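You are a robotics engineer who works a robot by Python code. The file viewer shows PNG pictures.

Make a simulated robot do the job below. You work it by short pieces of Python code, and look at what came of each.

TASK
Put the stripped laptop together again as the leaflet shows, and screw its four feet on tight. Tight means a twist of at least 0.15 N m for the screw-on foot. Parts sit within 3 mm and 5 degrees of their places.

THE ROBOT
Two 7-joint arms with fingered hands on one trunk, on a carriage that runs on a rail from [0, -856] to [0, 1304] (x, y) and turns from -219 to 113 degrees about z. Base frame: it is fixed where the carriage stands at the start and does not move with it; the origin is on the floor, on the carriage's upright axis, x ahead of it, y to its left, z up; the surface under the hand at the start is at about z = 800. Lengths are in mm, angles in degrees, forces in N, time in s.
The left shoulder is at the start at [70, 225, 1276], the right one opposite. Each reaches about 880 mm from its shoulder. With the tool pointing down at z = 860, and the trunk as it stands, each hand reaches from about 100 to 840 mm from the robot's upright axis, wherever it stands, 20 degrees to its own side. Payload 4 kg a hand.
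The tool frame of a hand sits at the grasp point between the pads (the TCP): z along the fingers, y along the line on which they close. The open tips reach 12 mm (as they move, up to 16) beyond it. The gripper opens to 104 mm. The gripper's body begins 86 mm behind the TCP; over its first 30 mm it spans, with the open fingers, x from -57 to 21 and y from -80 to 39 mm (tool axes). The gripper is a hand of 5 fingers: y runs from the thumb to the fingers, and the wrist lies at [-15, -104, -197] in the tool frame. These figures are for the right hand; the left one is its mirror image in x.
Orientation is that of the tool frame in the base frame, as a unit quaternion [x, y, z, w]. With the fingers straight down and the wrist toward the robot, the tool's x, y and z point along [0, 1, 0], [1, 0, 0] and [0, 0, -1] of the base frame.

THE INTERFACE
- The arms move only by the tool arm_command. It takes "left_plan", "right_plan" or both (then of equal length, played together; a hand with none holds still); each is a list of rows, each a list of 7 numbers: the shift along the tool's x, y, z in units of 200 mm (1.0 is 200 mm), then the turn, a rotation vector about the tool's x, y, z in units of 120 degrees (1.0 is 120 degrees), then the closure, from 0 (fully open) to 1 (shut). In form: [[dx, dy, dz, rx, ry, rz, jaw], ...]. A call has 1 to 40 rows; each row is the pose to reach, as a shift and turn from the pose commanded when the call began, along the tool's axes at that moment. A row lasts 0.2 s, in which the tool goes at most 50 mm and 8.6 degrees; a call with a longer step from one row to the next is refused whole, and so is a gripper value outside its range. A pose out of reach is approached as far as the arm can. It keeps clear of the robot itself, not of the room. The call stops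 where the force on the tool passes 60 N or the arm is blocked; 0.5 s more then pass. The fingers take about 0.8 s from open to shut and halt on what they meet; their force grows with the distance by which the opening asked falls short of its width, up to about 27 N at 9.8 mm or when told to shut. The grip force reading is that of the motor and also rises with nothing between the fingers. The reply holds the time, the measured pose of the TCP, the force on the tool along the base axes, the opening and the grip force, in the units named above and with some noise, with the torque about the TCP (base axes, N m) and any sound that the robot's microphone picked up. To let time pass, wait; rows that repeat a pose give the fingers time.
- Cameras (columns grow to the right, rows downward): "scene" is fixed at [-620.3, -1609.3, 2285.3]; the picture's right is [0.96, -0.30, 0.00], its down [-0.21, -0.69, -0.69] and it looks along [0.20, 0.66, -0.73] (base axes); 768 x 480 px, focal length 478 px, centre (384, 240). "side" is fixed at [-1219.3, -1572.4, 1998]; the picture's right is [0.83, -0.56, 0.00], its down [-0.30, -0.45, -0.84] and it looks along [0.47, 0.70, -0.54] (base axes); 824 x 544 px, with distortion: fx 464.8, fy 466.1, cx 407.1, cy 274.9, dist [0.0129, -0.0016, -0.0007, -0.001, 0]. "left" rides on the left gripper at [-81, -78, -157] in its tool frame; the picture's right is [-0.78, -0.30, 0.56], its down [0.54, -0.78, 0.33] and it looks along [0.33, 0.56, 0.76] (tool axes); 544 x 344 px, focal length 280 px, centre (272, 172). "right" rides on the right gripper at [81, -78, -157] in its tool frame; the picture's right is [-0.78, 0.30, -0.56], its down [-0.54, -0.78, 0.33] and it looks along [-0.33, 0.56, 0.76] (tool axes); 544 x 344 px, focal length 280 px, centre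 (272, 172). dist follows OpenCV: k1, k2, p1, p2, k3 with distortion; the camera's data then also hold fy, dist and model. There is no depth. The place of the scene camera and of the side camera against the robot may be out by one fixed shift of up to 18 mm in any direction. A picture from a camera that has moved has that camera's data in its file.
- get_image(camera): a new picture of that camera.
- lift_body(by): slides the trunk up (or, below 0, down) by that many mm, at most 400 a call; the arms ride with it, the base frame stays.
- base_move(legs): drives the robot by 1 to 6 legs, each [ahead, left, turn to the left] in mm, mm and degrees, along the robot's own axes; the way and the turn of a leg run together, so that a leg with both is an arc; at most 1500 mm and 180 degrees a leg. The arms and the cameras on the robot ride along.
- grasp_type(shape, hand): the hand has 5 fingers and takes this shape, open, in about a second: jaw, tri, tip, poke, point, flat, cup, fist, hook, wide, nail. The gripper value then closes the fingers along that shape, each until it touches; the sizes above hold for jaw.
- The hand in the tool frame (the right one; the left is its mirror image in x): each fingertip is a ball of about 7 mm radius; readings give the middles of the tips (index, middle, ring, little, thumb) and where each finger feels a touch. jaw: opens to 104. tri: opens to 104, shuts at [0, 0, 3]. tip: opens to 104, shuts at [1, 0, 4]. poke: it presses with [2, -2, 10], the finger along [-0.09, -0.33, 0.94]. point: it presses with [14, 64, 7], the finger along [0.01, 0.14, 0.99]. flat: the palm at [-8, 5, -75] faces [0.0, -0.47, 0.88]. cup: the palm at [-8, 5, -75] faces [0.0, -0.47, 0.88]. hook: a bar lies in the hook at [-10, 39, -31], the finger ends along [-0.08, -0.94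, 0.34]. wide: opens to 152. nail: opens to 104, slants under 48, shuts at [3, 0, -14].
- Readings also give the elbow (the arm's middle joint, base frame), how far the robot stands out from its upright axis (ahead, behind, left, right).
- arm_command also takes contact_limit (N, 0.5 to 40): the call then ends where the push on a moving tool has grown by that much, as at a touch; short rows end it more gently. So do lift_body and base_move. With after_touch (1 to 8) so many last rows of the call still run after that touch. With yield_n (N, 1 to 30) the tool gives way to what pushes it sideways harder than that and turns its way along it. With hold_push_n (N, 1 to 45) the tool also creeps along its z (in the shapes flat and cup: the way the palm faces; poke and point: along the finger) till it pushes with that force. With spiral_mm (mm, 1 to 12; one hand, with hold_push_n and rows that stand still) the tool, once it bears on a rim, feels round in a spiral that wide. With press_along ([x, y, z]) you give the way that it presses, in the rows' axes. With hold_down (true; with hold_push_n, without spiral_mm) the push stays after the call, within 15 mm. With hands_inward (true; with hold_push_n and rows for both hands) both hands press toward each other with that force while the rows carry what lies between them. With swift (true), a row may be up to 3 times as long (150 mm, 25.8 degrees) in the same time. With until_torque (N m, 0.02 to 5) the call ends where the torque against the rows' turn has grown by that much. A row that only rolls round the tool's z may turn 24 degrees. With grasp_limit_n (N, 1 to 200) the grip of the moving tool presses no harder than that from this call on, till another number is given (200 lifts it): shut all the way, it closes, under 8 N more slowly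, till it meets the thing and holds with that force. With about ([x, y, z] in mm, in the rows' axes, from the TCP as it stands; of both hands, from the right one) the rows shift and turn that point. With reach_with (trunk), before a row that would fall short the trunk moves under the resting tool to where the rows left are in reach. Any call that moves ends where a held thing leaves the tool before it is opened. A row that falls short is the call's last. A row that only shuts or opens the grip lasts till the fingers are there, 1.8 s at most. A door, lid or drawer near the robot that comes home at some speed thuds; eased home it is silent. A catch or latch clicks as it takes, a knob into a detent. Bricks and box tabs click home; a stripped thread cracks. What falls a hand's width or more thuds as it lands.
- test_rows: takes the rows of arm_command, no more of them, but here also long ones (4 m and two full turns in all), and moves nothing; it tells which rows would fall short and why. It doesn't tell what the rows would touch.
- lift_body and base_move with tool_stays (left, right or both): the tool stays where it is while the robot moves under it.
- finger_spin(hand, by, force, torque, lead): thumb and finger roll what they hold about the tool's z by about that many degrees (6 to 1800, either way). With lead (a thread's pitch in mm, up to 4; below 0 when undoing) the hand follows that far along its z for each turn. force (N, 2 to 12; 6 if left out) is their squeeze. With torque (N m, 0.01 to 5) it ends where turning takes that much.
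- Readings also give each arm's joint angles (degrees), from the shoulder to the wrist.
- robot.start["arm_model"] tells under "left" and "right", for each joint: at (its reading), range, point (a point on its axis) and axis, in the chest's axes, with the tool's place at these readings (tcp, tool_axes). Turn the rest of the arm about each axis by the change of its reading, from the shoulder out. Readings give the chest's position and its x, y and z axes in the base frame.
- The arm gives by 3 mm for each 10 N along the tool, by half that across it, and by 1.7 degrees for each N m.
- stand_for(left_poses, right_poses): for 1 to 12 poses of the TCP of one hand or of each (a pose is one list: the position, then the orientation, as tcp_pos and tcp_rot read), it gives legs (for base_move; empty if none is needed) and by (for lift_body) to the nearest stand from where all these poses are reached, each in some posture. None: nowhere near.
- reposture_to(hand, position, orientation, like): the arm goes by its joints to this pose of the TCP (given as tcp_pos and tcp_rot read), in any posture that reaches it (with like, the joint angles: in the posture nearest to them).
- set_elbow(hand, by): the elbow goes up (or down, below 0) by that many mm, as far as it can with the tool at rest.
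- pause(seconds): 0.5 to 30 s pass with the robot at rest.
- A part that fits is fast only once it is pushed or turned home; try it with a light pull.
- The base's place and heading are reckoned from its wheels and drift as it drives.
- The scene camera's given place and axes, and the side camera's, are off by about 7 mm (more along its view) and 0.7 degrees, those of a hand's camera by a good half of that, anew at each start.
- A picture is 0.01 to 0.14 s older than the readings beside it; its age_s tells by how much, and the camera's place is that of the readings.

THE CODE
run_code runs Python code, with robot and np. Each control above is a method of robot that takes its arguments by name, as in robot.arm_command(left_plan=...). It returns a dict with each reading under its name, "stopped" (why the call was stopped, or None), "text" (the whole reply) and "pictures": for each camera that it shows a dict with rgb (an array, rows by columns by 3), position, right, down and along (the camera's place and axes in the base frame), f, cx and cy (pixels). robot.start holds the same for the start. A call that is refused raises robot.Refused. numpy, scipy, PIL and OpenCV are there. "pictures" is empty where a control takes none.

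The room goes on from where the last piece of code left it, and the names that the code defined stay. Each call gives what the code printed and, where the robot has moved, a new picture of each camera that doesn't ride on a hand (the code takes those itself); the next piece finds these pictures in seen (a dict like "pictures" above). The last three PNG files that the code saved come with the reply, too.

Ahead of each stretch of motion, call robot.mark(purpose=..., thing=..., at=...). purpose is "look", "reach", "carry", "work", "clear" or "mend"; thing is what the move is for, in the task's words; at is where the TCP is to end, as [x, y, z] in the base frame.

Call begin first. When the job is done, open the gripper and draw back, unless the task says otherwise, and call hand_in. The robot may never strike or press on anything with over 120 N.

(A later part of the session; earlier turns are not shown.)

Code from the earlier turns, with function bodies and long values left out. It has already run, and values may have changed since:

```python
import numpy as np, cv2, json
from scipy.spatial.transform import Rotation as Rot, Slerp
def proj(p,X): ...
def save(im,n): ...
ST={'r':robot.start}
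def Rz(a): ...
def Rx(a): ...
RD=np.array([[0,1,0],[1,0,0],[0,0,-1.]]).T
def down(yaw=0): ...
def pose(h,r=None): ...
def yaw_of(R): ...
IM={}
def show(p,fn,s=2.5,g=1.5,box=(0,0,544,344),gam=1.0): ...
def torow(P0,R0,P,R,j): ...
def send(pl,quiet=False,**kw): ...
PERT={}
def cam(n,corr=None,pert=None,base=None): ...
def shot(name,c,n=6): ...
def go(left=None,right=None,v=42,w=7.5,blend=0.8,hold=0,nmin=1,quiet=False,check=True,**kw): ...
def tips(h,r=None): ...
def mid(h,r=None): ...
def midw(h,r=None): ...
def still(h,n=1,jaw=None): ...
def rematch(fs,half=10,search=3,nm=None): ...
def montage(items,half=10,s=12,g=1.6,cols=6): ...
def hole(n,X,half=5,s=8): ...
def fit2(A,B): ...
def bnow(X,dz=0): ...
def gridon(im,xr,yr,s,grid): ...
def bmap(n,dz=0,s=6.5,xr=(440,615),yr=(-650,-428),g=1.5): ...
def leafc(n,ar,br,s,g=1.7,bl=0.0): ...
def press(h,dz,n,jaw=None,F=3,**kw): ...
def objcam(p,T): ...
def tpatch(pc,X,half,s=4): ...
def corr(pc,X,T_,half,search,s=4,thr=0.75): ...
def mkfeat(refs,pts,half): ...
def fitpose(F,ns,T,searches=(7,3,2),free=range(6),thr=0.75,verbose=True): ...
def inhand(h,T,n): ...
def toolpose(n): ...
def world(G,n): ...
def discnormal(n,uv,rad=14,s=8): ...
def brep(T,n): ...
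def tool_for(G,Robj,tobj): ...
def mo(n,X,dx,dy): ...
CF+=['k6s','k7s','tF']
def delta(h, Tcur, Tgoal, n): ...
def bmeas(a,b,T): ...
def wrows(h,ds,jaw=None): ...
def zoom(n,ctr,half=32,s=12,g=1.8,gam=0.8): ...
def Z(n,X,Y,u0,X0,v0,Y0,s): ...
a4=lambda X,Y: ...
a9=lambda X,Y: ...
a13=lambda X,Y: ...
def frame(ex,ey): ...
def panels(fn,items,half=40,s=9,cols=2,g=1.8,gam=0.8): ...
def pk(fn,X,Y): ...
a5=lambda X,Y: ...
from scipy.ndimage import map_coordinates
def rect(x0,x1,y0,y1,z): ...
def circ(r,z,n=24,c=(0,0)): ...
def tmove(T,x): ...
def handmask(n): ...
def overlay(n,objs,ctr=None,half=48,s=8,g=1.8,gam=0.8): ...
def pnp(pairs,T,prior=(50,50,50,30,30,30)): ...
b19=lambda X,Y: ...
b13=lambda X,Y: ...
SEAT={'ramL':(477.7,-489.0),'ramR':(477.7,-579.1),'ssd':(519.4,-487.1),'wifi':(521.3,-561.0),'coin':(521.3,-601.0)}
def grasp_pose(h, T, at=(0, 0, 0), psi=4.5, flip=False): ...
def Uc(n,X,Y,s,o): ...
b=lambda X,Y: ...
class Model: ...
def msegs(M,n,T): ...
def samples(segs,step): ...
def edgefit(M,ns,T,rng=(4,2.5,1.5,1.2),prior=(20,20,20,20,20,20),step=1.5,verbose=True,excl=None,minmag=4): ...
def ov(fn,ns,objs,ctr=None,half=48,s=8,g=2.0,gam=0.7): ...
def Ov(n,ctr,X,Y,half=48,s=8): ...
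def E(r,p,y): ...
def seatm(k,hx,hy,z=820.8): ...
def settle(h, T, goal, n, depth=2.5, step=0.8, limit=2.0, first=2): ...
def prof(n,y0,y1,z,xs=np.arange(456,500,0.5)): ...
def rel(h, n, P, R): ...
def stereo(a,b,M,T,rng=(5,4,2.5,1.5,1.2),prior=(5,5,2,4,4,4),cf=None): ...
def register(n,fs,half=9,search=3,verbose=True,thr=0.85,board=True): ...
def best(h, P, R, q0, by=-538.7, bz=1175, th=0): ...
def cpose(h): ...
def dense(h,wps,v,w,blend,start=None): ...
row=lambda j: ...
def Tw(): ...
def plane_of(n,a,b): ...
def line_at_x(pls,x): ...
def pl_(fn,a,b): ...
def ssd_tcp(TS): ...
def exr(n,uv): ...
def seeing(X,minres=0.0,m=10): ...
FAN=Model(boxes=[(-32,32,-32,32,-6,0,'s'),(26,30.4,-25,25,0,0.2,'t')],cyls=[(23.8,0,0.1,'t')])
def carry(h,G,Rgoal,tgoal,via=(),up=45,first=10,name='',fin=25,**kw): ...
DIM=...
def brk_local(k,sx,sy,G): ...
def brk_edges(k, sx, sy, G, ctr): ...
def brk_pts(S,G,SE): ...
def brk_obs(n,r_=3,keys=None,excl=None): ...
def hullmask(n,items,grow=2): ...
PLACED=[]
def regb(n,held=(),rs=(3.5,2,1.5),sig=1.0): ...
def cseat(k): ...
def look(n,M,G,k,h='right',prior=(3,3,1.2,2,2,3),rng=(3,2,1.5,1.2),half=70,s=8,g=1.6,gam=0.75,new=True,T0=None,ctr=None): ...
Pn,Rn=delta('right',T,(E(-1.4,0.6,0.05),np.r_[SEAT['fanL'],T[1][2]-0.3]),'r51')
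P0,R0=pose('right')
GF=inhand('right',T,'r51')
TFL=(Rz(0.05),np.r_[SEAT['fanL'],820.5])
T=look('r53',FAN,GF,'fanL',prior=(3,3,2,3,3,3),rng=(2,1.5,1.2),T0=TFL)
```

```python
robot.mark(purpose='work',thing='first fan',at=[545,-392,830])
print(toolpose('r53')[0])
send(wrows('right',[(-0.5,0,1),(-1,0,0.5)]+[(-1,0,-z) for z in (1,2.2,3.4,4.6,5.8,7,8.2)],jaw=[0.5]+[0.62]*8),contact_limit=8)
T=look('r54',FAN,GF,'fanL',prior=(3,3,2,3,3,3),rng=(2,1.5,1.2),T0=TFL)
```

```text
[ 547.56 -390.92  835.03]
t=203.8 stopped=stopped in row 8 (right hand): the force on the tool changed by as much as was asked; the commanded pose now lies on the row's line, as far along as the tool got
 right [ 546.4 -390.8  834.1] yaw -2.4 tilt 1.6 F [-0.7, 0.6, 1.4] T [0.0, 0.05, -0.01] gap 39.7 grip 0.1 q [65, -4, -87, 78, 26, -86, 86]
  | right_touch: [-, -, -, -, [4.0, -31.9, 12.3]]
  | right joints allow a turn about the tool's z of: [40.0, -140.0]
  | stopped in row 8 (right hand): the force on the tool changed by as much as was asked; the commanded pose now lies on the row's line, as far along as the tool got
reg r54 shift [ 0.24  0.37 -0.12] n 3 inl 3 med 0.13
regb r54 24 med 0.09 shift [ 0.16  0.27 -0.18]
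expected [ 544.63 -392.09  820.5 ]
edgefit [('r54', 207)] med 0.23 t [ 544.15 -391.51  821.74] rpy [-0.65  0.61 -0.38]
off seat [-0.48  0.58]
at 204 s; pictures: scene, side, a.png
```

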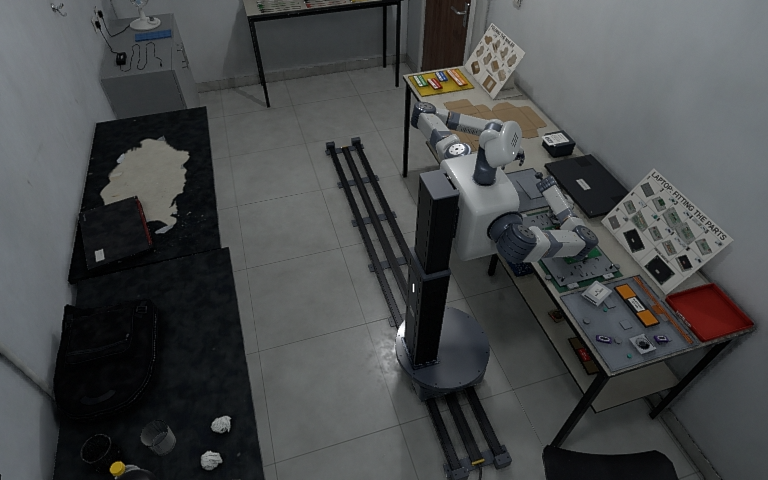

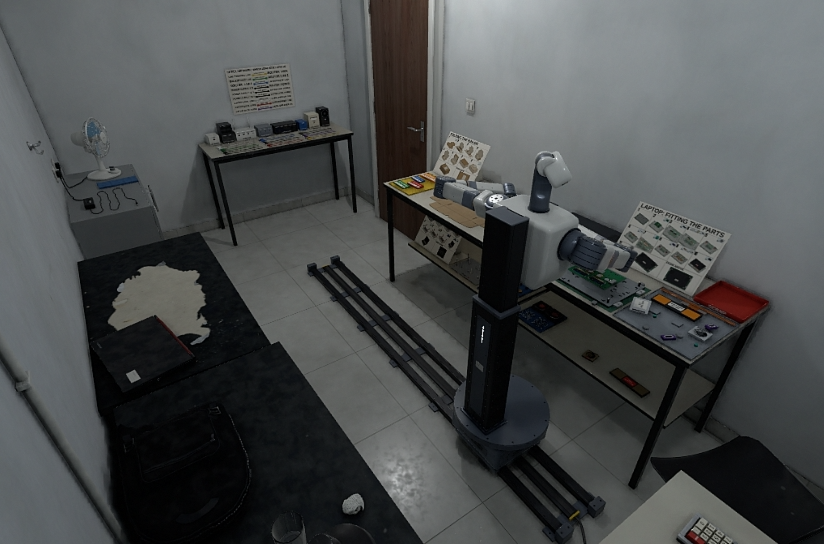

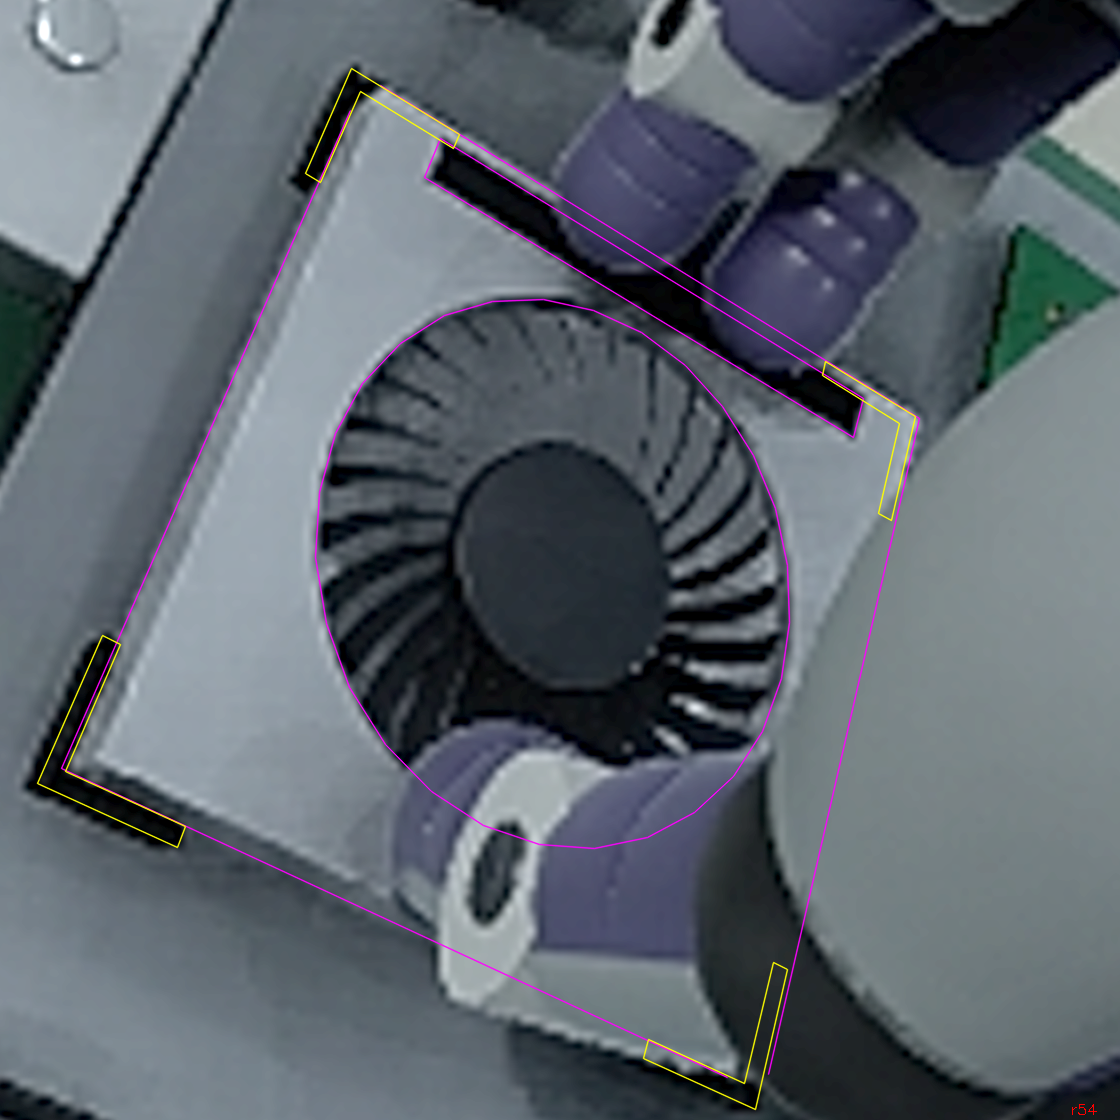

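```python
print(toolpose('r54')[0])
send(wrows('right',[(0.5,-1,3),(2,-1.5,3),(3,-1.5,2)]+[(3,-1.5,-z) for z in (0,1.2,2.4,3.6,4.8,6,7.2,8.4)],jaw=[0.7,0.9]+[0.95]*9),contact_limit=14)
T=look('r55',FAN,GF,'fanL',prior=(3,3,2,3,3,3),rng=(2,1.5,1.2),T0=TFL); print(toolpose('r55')[0])
```

```text
[ 546.24 -390.41  834.29]
t=206.2 stopped=None
 right [ 550.6 -392.8  831.2] yaw -2.6 tilt 1.8 F [0.6, -1.2, 10.9] T [0.02, -0.02, 0.01] gap 9.3 grip 6.5 q [64, -4, -87, 78, 25, -86, 86]
  | right_touch: [[4.8, 5.5, 9.0], -, -, -, [4.4, -5.0, 7.7]]
  | right joints allow a turn about the tool's z of: [40.0, -130.0]
reg r55 shift [-1.7  -0.08 -1.07] n 3 inl 3 med 0.13
regb r55 25 med 0.18 shift [ 0.51  0.29 -0.32]
expected [ 544.63 -392.09  820.5 ]
edgefit [('r55', 200)] med 0.24 t [ 544.52 -391.16  822.09] rpy [ 0.41 -0.17  0.31]
off seat [-0.11  0.93]
[ 549.55 -391.8   830.92]
at 206 s; pictures: scene, side, a.png
```

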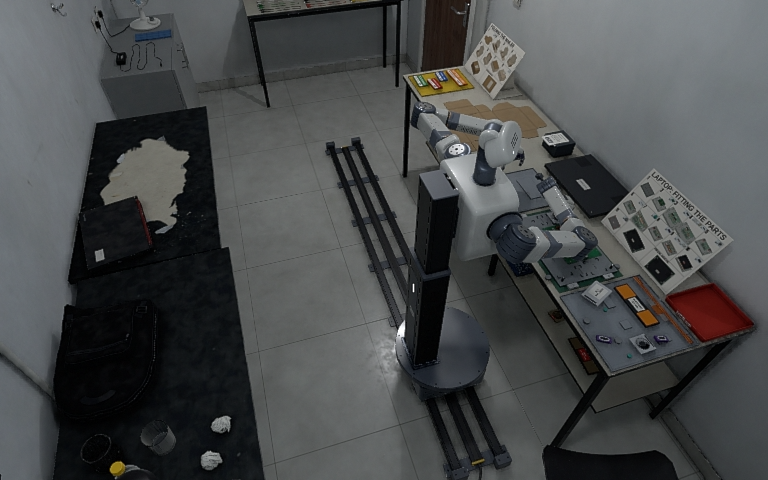

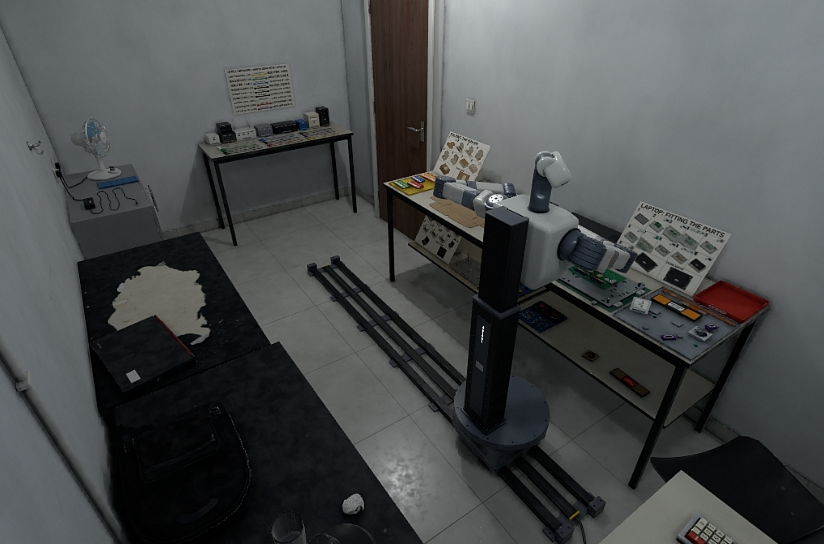

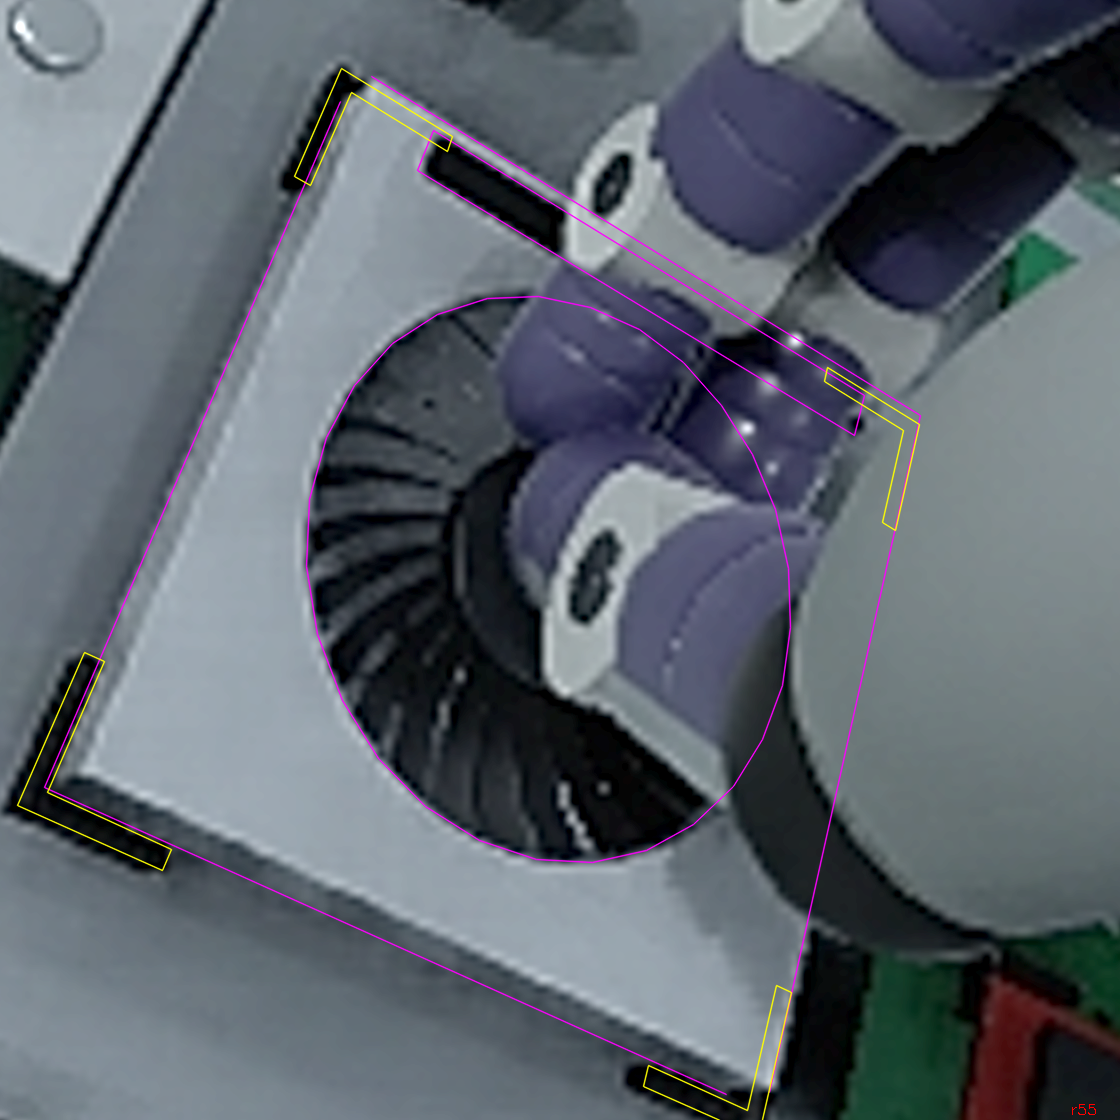

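```python
send(wrows('right',[(0,0,-z) for z in (1.2,2.4,3.6,4.8,6)]),contact_limit=11)
T=look('r56',FAN,GF,'fanL',prior=(3,3,2,3,3,3),rng=(2,1.5,1.2),T0=TFL); print(toolpose('r56')[0])
```

```text
t=207.4 stopped=None
 right [ 550.3 -392.4  830.9] yaw -2.5 tilt 2.2 F [-0.4, -1.4, 21.3] T [0.09, -0.05, 0.0] gap 9.2 grip 7.1 q [64, -4, -87, 78, 25, -85, 86]
  | right_touch: [[5.4, 7.3, 8.9], [-9.6, 2.9, 6.1], -, -, [3.7, -4.4, 7.8]]
  | right joints allow a turn about the tool's z of: [30.0, -130.0]
reg r56 shift [-0.42  0.78 -0.41] n 3 inl 2 med 0.34
regb r56 25 med 0.12 shift [ 0.1   0.07 -0.24]
expected [ 544.63 -392.09  820.5 ]
edgefit [('r56', 188)] med 0.22 t [ 544.49 -391.24  822.05] rpy [ 0.44 -0.35  0.06]
off seat [-0.13  0.85]
[ 549.15 -391.47  830.86]
at 207 s; pictures: scene, side, a.png
```

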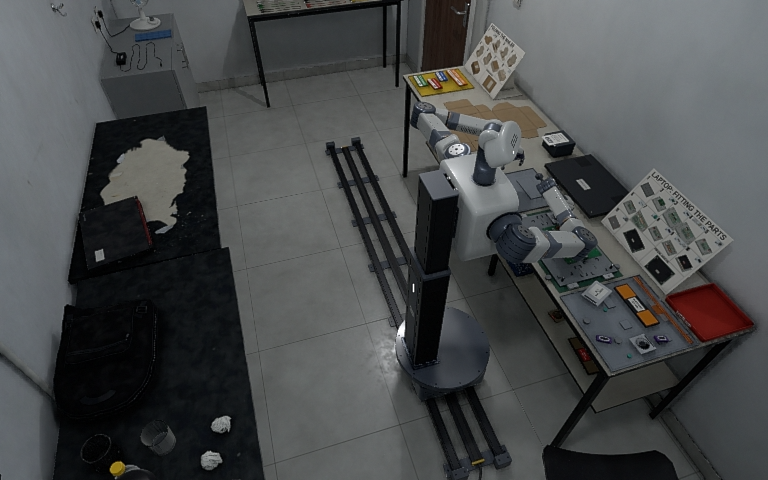

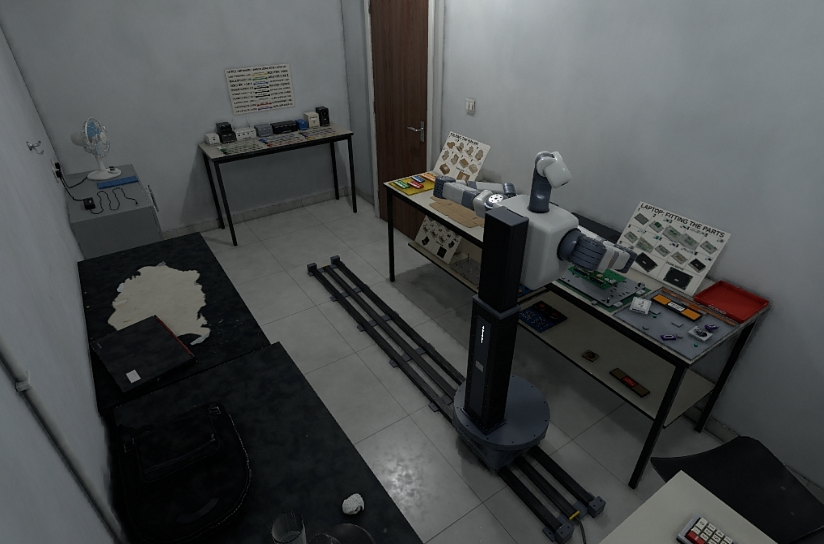

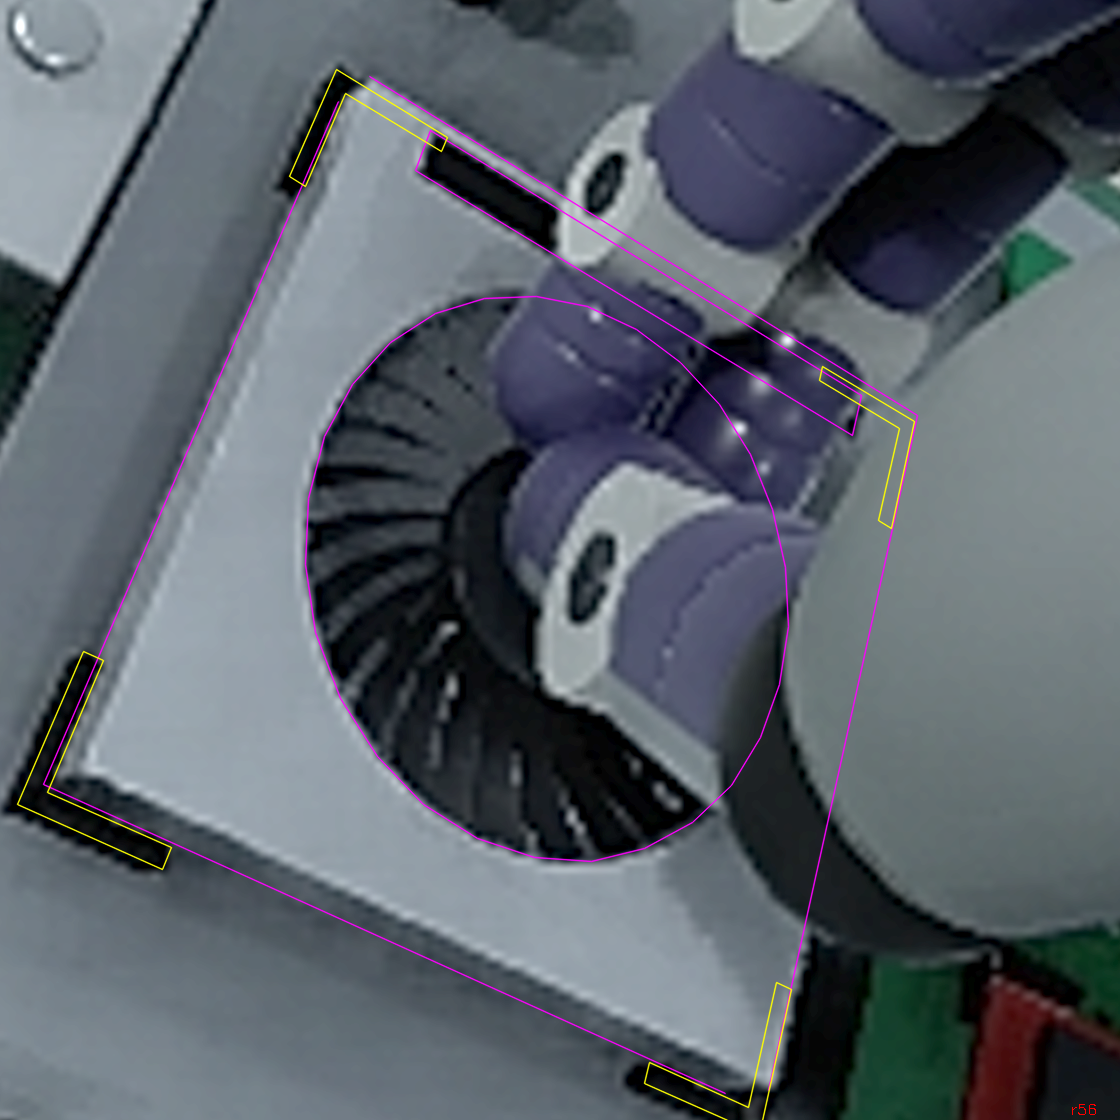

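```python
shot('r57','right',12); PERT['r57']=PERT['r56']
cs=[[512.6,-360,817],[576.6,-360,817],[512.6,-424,817],[512.6,-392,817]]
save(np.vstack([np.hstack([zoom('r57',cs[i],20,18,2.6,0.7) for i in (0,1)]),np.hstack([zoom('r57',cs[i],20,18,2.6,0.7) for i in (2,3)])]),'a.png')
```

```text
at 207 s; pictures: a.png
```

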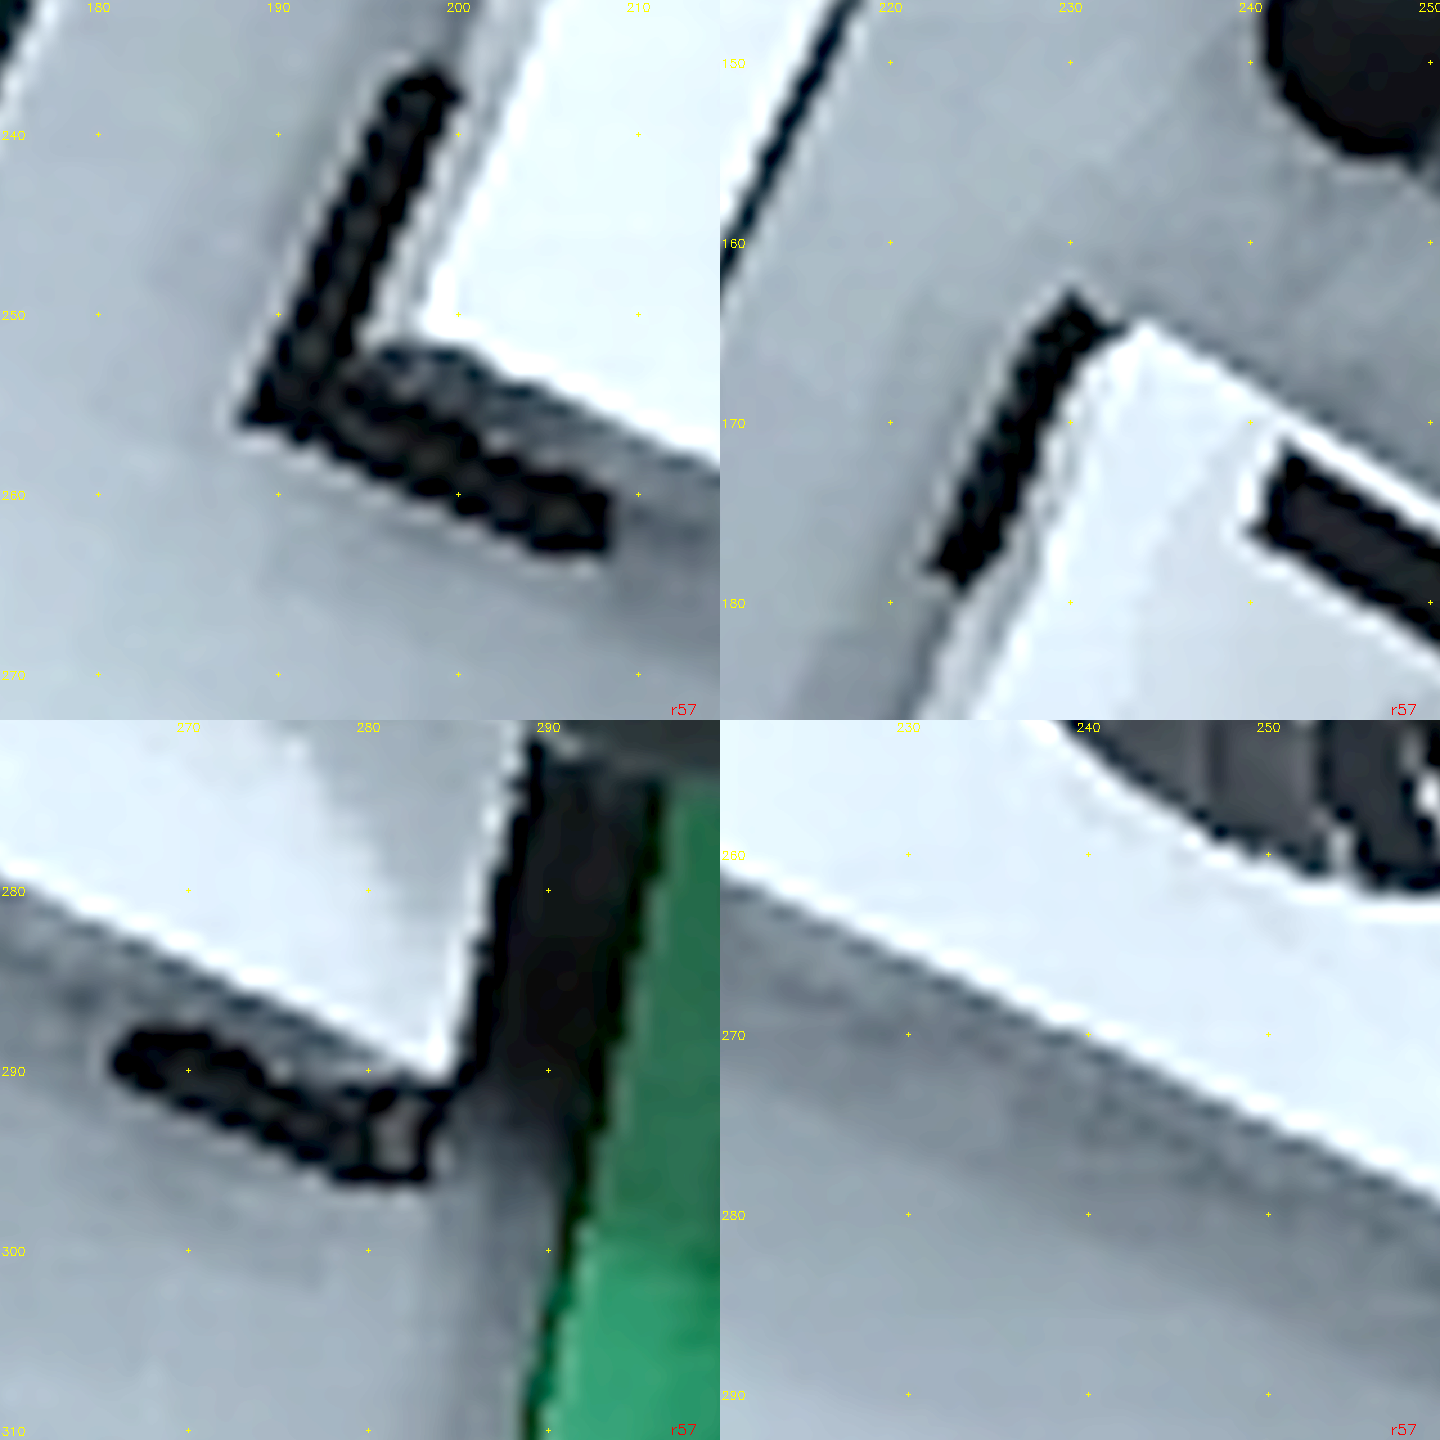

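```python
FAN=Model(boxes=[(-32.1,32.1,-32.1,32.1,-6.8,0,'s'),(26.1,30.5,-25.1,25.1,0,0.2,'t')],cyls=[(23.9,0,0.1,'t')])
PLACED.append((FAN,(Rz(0.05),np.r_[SEAT['fanL'],820.8])))
TF=edgefit(FAN,['r1','r45'],(Rz(2),np.array([494.8,-1041.3,820.4])),rng=(2.5,1.5,1.2),prior=(3,3,.3,.3,.3,3))
Rf=down(yaw_of(TF[0]@RD)-1.0)@Rx(-0.8); Pf=np.r_[TF[1][:2]+[0.5,0],820.4+1.0]
robot.mark(purpose='reach',thing='second fan',at=Pf.tolist())
P0,R0=pose('right')
go(right=[(P0+[0,-3,22],R0,0.9,25),([535,-470,880],None,0.5),([500,-960,885],Rf,0.27),(Pf+[0,2,42],Rf,0.27),(Pf+[0,0,18],Rf,0.27,16)],hold=1)
shot('r58','right',5); print(toolpose('r58')[0],ST['r']['right_fingertips'])
TF2=edgefit(FAN,['r58'],TF,rng=(3,2,1.5,1.2),prior=(3,3,1.5,1,1,3))
ov('a',['r58'],[(FAN,TF2)],ctr=TF2[1],half=70,s=6,g=1.5); show(IM['r58'],'b.png',s=2.5,g=1.5)
```

```text
edgefit [('r1', 264), ('r45', 68)] med 0.24 t [  494.6  -1041.52   820.31] rpy [-0.01  0.25  2.28]
t=212.1 stopped=None
 right [  495.2 -1043.1   838.7] yaw 1.0 tilt 0.5 F [-0.5, 0.2, -0.8] T [0.01, 0.02, 0.01] gap 77.7 grip 0.1 q [56, 88, -80, 100, 70, -31, 22]
  | right joints allow a turn about the tool's z of: [160.0, 0.0]
[  494.16 -1042.27   840.73] [[9.1, 45.3, 4.1], [-7.8, 45.7, 3.4], [-24.8, -6.7, -54.8], [-37.4, -7.8, -61.9], [-0.2, -46.0, 3.8]]
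edgefit [('r58', 244)] med 0.09 t [  494.73 -1040.55   820.51] rpy [-0.21 -0.17  1.96]
at 212 s; pictures: scene, side, a.png, b.png
```

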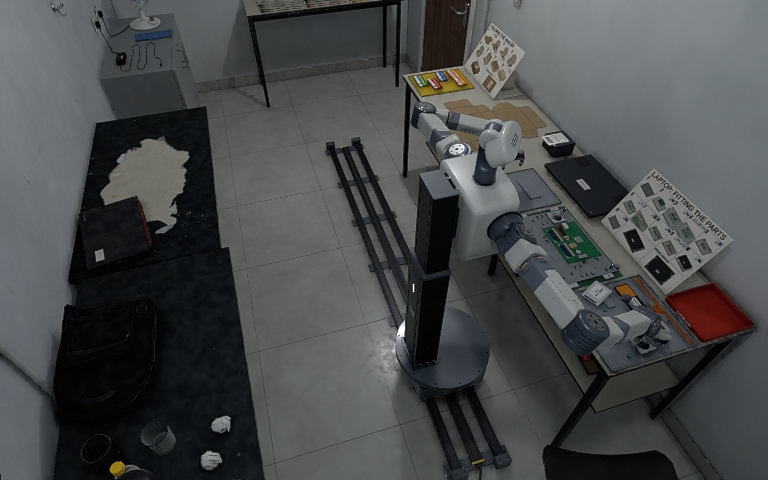

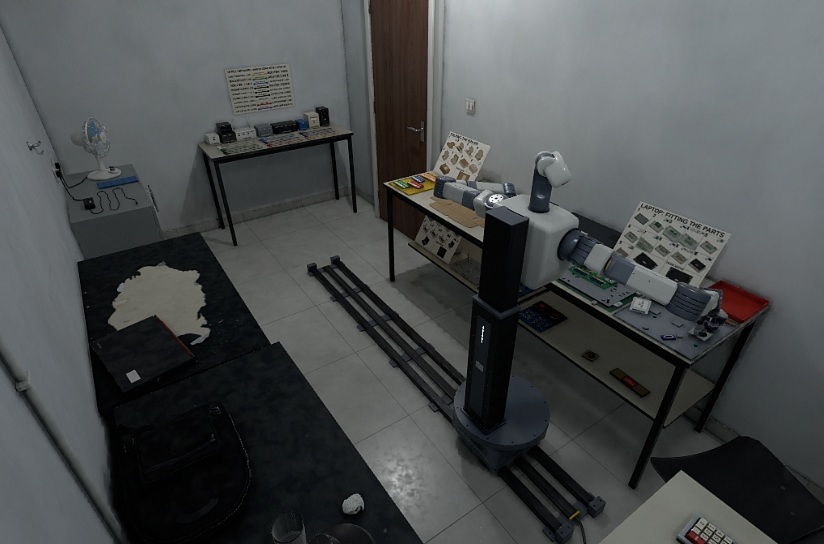

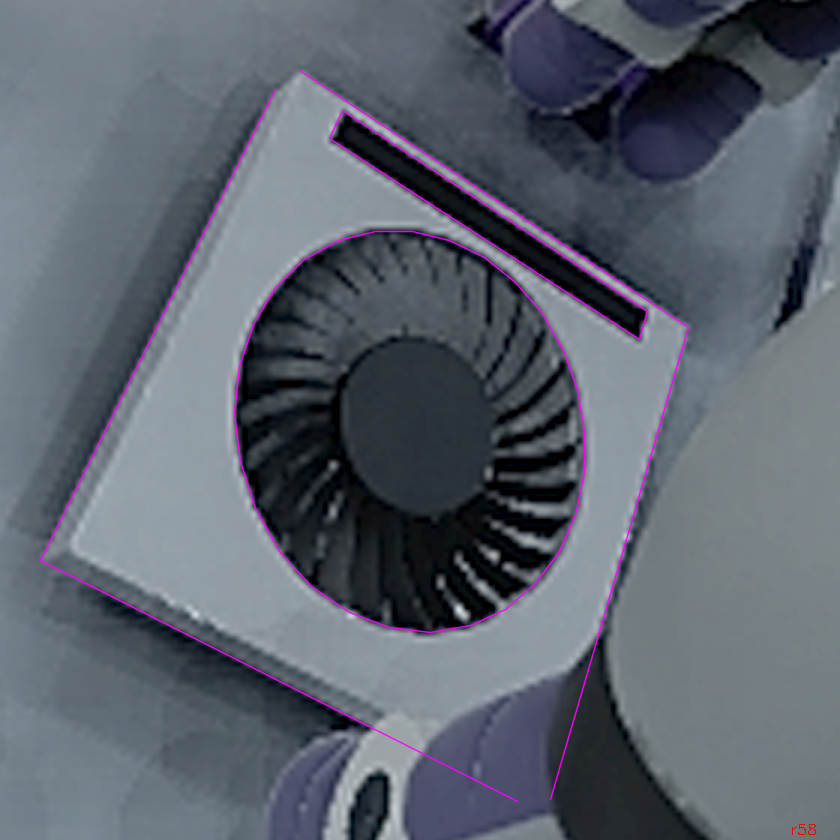

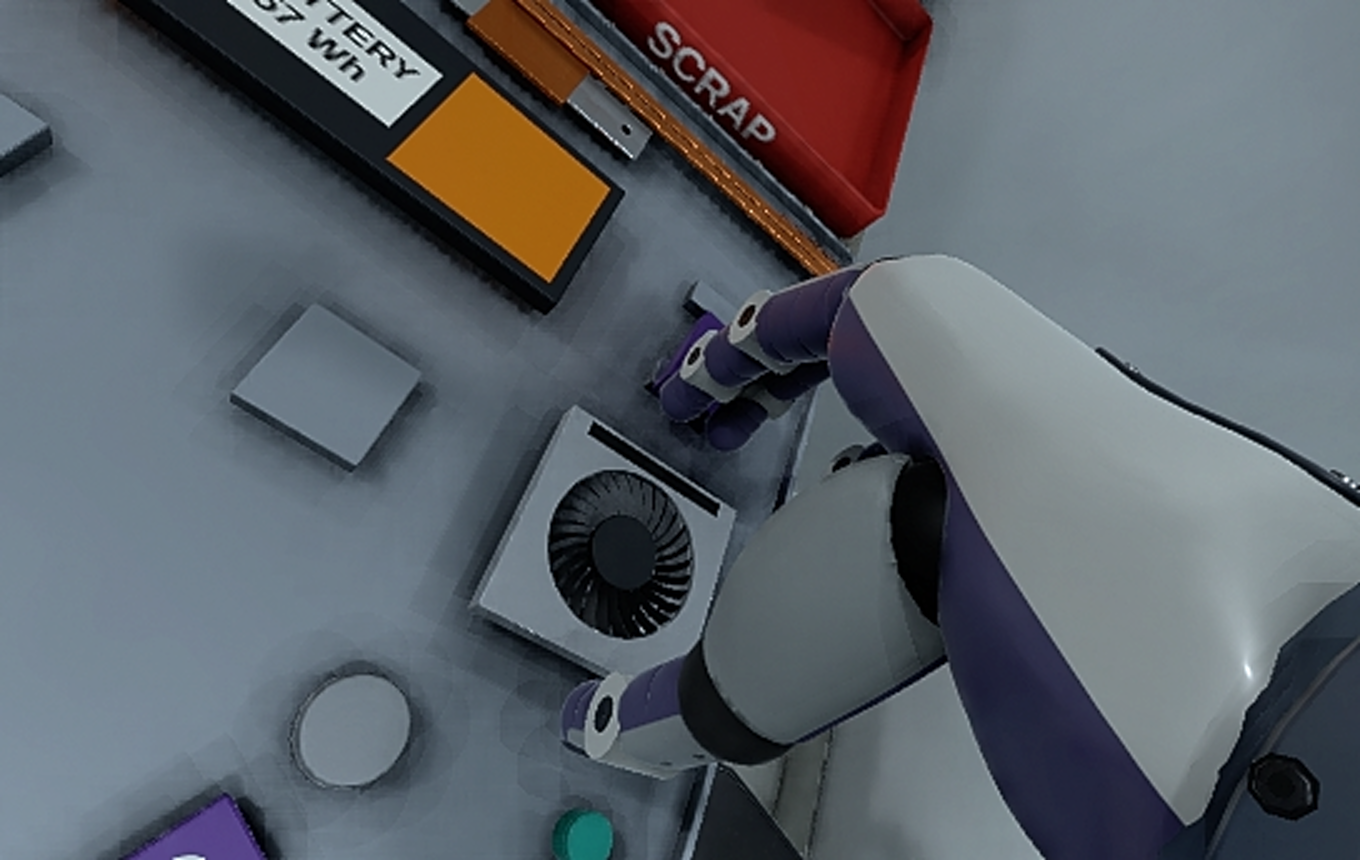

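```python
d=np.array([495.1,-1040.5,821.6])-toolpose('r58')[0]; print(d)
send(wrows('right',[(d[0],d[1],d[2]+z) for z in (13,7.5,3,0)],jaw=0.28),contact_limit=2.5,quiet=True); print(ST['r']['stopped'],ST['r']['right_touch'])
if ST['r']['stopped'] is None: send(still('right',3,1.0),grasp_limit_n=7)
shot('r59','right',5); print(toolpose('r59')[0],ST['r']['right_fingertips'])
TF2=edgefit(FAN,['r59'],TF2,rng=(2.5,1.5,1.2),prior=(3,3,1,1,1,3)); GF=inhand('right',TF2,'r59'); print(GF[1])
ov('b',['r59'],[(FAN,TF2)],ctr=TF2[1],half=70,s=5,g=1.5)
```

```text
[  0.94   1.77 -19.13]
Traceback (most recent call last):
  File "code156", line 2, in <module>
    send(wrows('right',[(d[0],d[1],d[2]+z) for z in (13,7.5,3,0)],jaw=0.28),contact_limit=2.5,quiet=True); print(ST['r']['stopped'],ST['r']['right_touch'])
                                                                                                                                    ~~~~~~~^^^^^^^^^^^^^^^
KeyError: 'right_touch'
at 213 s; pictures: scene, side
```

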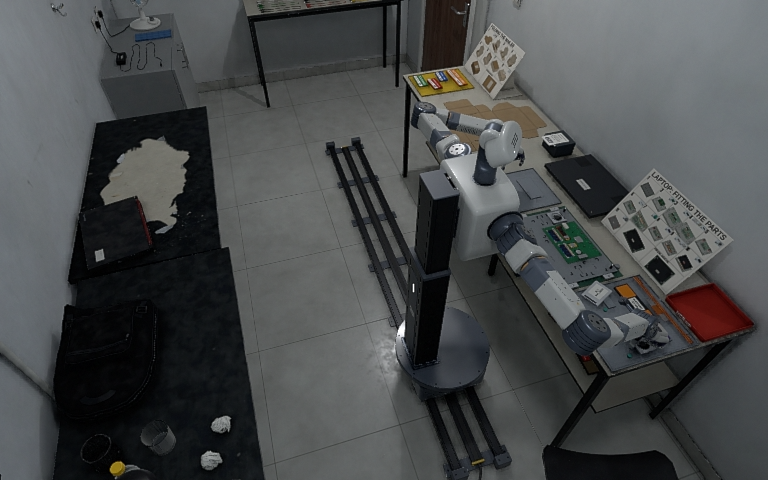

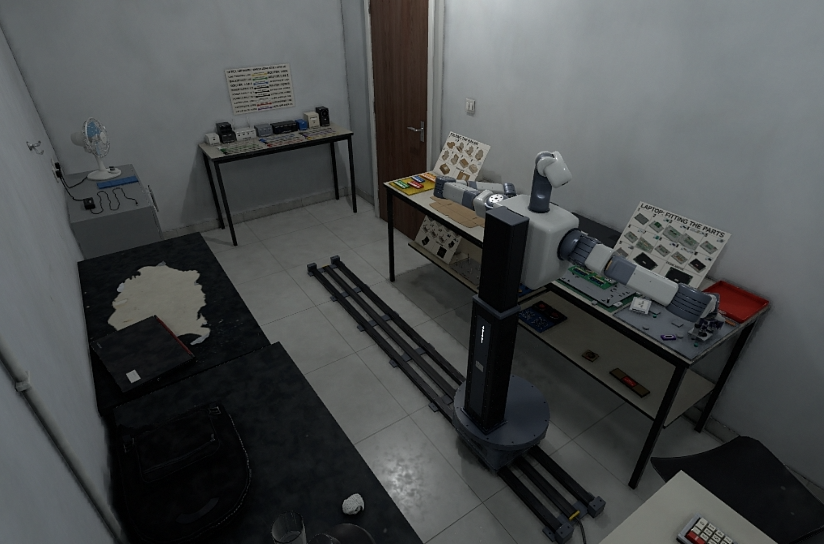

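```python
print(ST['r']['stopped'],ST['r']['right_tcp_pos'])
if ST['r']['stopped'] is None: send(still('right',3,1.0),grasp_limit_n=7)
shot('r59','right',5); print(toolpose('r59')[0],ST['r']['right_fingertips'])
TF2=edgefit(FAN,['r59'],TF2,rng=(2.5,1.5,1.2),prior=(3,3,1,1,1,3)); GF=inhand('right',TF2,'r59'); print(GF[1])
ov('b',['r59'],[(FAN,TF2)],ctr=TF2[1],half=70,s=5,g=1.5)
```

```text
None [495.5, -1039.5, 818.9]
t=215.1 stopped=None
 right [  495.3 -1039.6   819. ] yaw 1.0 tilt 0.5 F [-0.5, 0.3, -0.9] T [0.0, -0.03, 0.02] gap 61.1 grip 6.7 q [54, 86, -81, 98, 67, -28, 24]
  | left_mean force: [-0.15, 0.23, 0.21]
  | right_mean force: [0.01, 0.07, -0.2]
  | right_touch: [[7.8, 28.7, 3.7], [-8.9, 29.0, 4.9], -, -, [-0.2, -34.8, 2.9]]
  | right joints allow a turn about the tool's z of: [160.0, 0.0]
[  494.13 -1039.47   821.56] [[8.2, 35.5, 4.9], [-8.1, 35.4, 4.0], [-25.0, -7.0, -58.1], [-36.2, -7.7, -64.0], [0.1, -40.7, 2.6]]
edgefit [('r59', 151)] med 0.15 t [  493.73 -1040.87   819.7 ] rpy [-0.01  0.32  1.45]
[-1.37 -0.44  1.88]
at 215 s; pictures: scene, side, b.png
```

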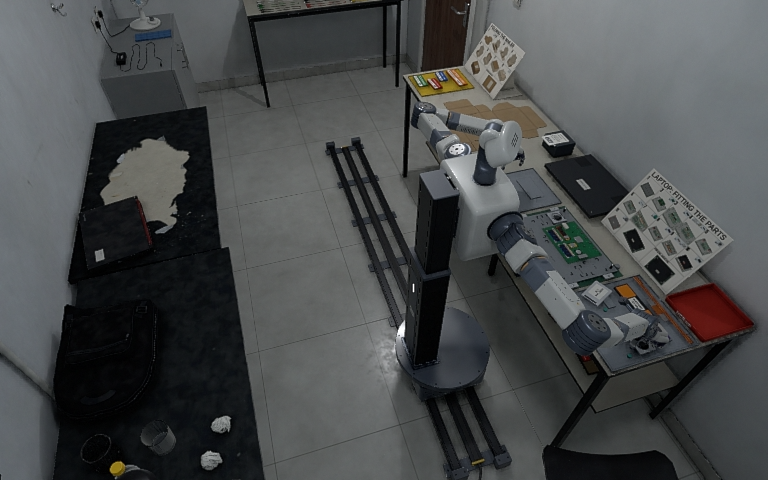

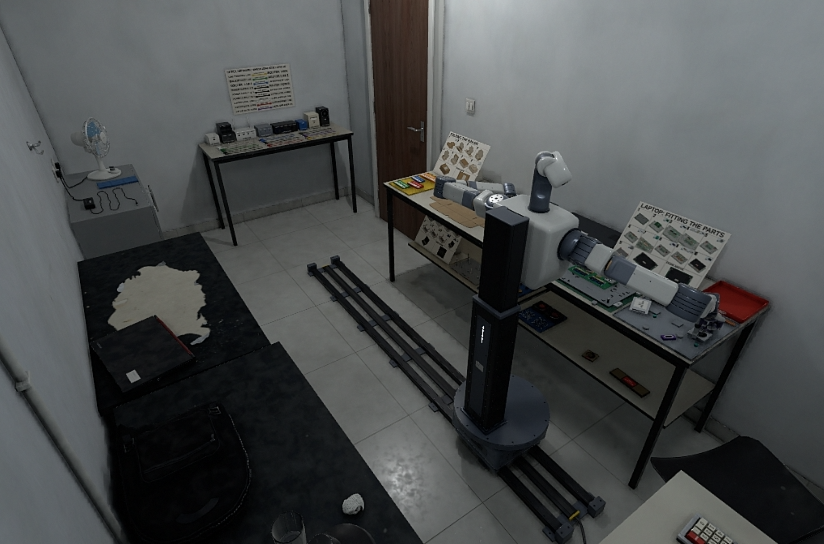

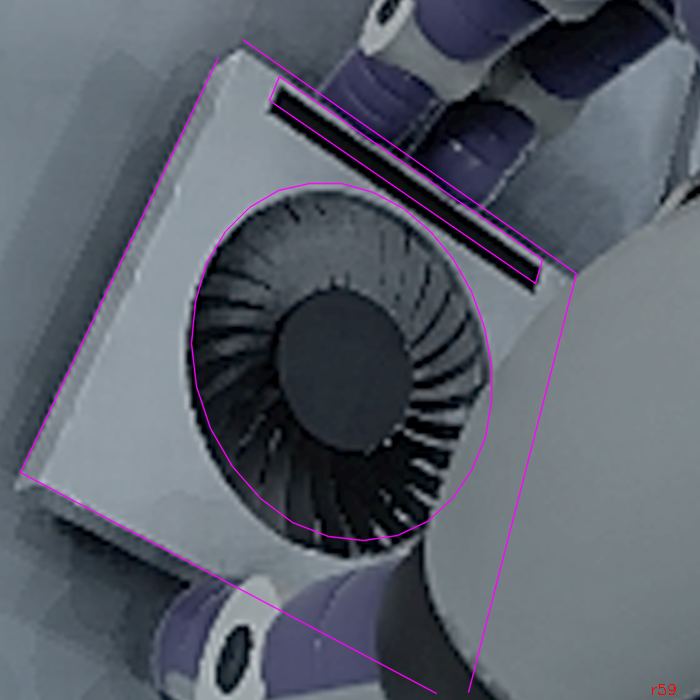

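```python
def score(M,n,T,excl=None):
    c=cam(n); pts,dirs=samples(msegs(M,n,T),1.5); W=pts@T[0].T+T[1]; uv=proj(c,W); d=proj(c,W+dirs@T[0].T*.5)-uv; d/=np.linalg.norm(d,axis=1,keepdims=True); nn=np.c_[-d[:,1],d[:,0]]
    ok=(uv[:,0]>2)&(uv[:,0]<541)&(uv[:,1]>2)&(uv[:,1]<341); ok&=~handmask(n)[np.clip(uv[:,1].astype(int),0,343),np.clip(uv[:,0].astype(int),0,543)]
    if excl: ok&=~excl(n,uv)
    im=c['rgb'].astype(np.float32); f=lambda s:np.stack([map_coordinates(im[...,k],[(uv+s*nn)[:,1],(uv+s*nn)[:,0]],order=1) for k in range(3)],-1)
    return np.sqrt(np.linalg.norm(f(.75)-f(-.75),axis=1))[ok].mean()
def mfit(M,ns,T,span=3,prior=(3,3,1,1.5,1.5,3),rng=(2,1.5,1.2),excl=None,yaws=(0,)):
    C=[]
    for dx in np.arange(-span,span+.1,1.0):
        for dy in np.arange(-span,span+.1,1.0):
            for a in yaws:
                Tc=(Rz(a)@T[0],T[1]+[dx,dy,0]); C.append((sum(score(M,n,Tc,excl) for n in ns),Tc))
    C.sort(key=lambda a:-a[0]); out=[]
    for _,Tc in C[:4]:
        Tf=edgefit(M,ns,Tc,rng=rng,prior=prior,verbose=False,excl=excl); out.append((sum(score(M,n,Tf,excl) for n in ns),Tf))
    out.sort(key=lambda a:-a[0]); T=out[0][1]; print('mfit',[round(o[0],2) for o in out],'t',T[1],'rpy',Rot.from_matrix(T[0]).as_euler('xyz',degrees=True)); return T
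def look(n,M,G,k,h='right',prior=(3,3,1.0,2,2,3),span=2,half=70,s=8,g=1.6,gam=0.75,new=True,T0=None,ctr=None,yaws=(0,)):
    if new: shot(n,h,5)
    register(n,CF,thr=0.8); f=(lambda:world(G,n)) if T0 is None else (lambda:T0)
    regb(n,[(M,f())]); Ta=f(); print('expected',Ta[1])
    T=mfit(M,[n],Ta,span=span,prior=prior,yaws=yaws); ov('a',[n],[(M,T)]+([cseat(k)] if k in DIM else []),ctr=T[1] if ctr is None else ctr,half=half,s=s,g=g,gam=gam)
    print('off seat',T[1][:2]-SEAT[k]); return T
TF2=mfit(FAN,['r59'],(Rz(2),np.array([491.5,-1040.5,820.5])),yaws=(-1.5,0,1.5)); GF=inhand('right',TF2,'r59'); print(GF[1])
r=carry('right',GF,Rz(0.05),[*SEAT['fanR'],828.5],via=[(505,-960,872),(540,-740,868)],name='second fan')
T=look('r60',FAN,GF,'fanR')
```

```text
mfit [np.float32(8.94), np.float32(8.94), np.float32(8.94), np.float32(8.94)] t [  491.42 -1040.67   820.4 ] rpy [ 0.47 -0.6   1.67]
[-1.13 -2.74  1.17]
t=216.7 stopped=stopped in row 6 (right hand): the held thing left the tool; the commanded pose is now the measured one
 right [  500.6 -1000.4   867.8] yaw 1.0 tilt 0.5 F [-0.2, -0.1, -0.9] T [0.01, 0.01, -0.03] gap 33.7 grip 0.0 q [56, 87, -76, 107, 63, -38, 31]
  | right joints allow a turn about the tool's z of: [150.0, -180.0]
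  | stopped in row 6 (right hand): the held thing left the tool; the commanded pose is now the measured one
r60 no marks
regb: too few 0
expected [  496.7  -1001.01   867.39]
mfit [np.float32(2.8), np.float32(2.67), np.float32(2.65), np.float32(2.56)] t [  499.42 -1001.24   867.4 ] rpy [-0.1   0.21  0.29]
off seat [ -45.47 -316.81]
at 218 s; pictures: scene, side, a.png
```

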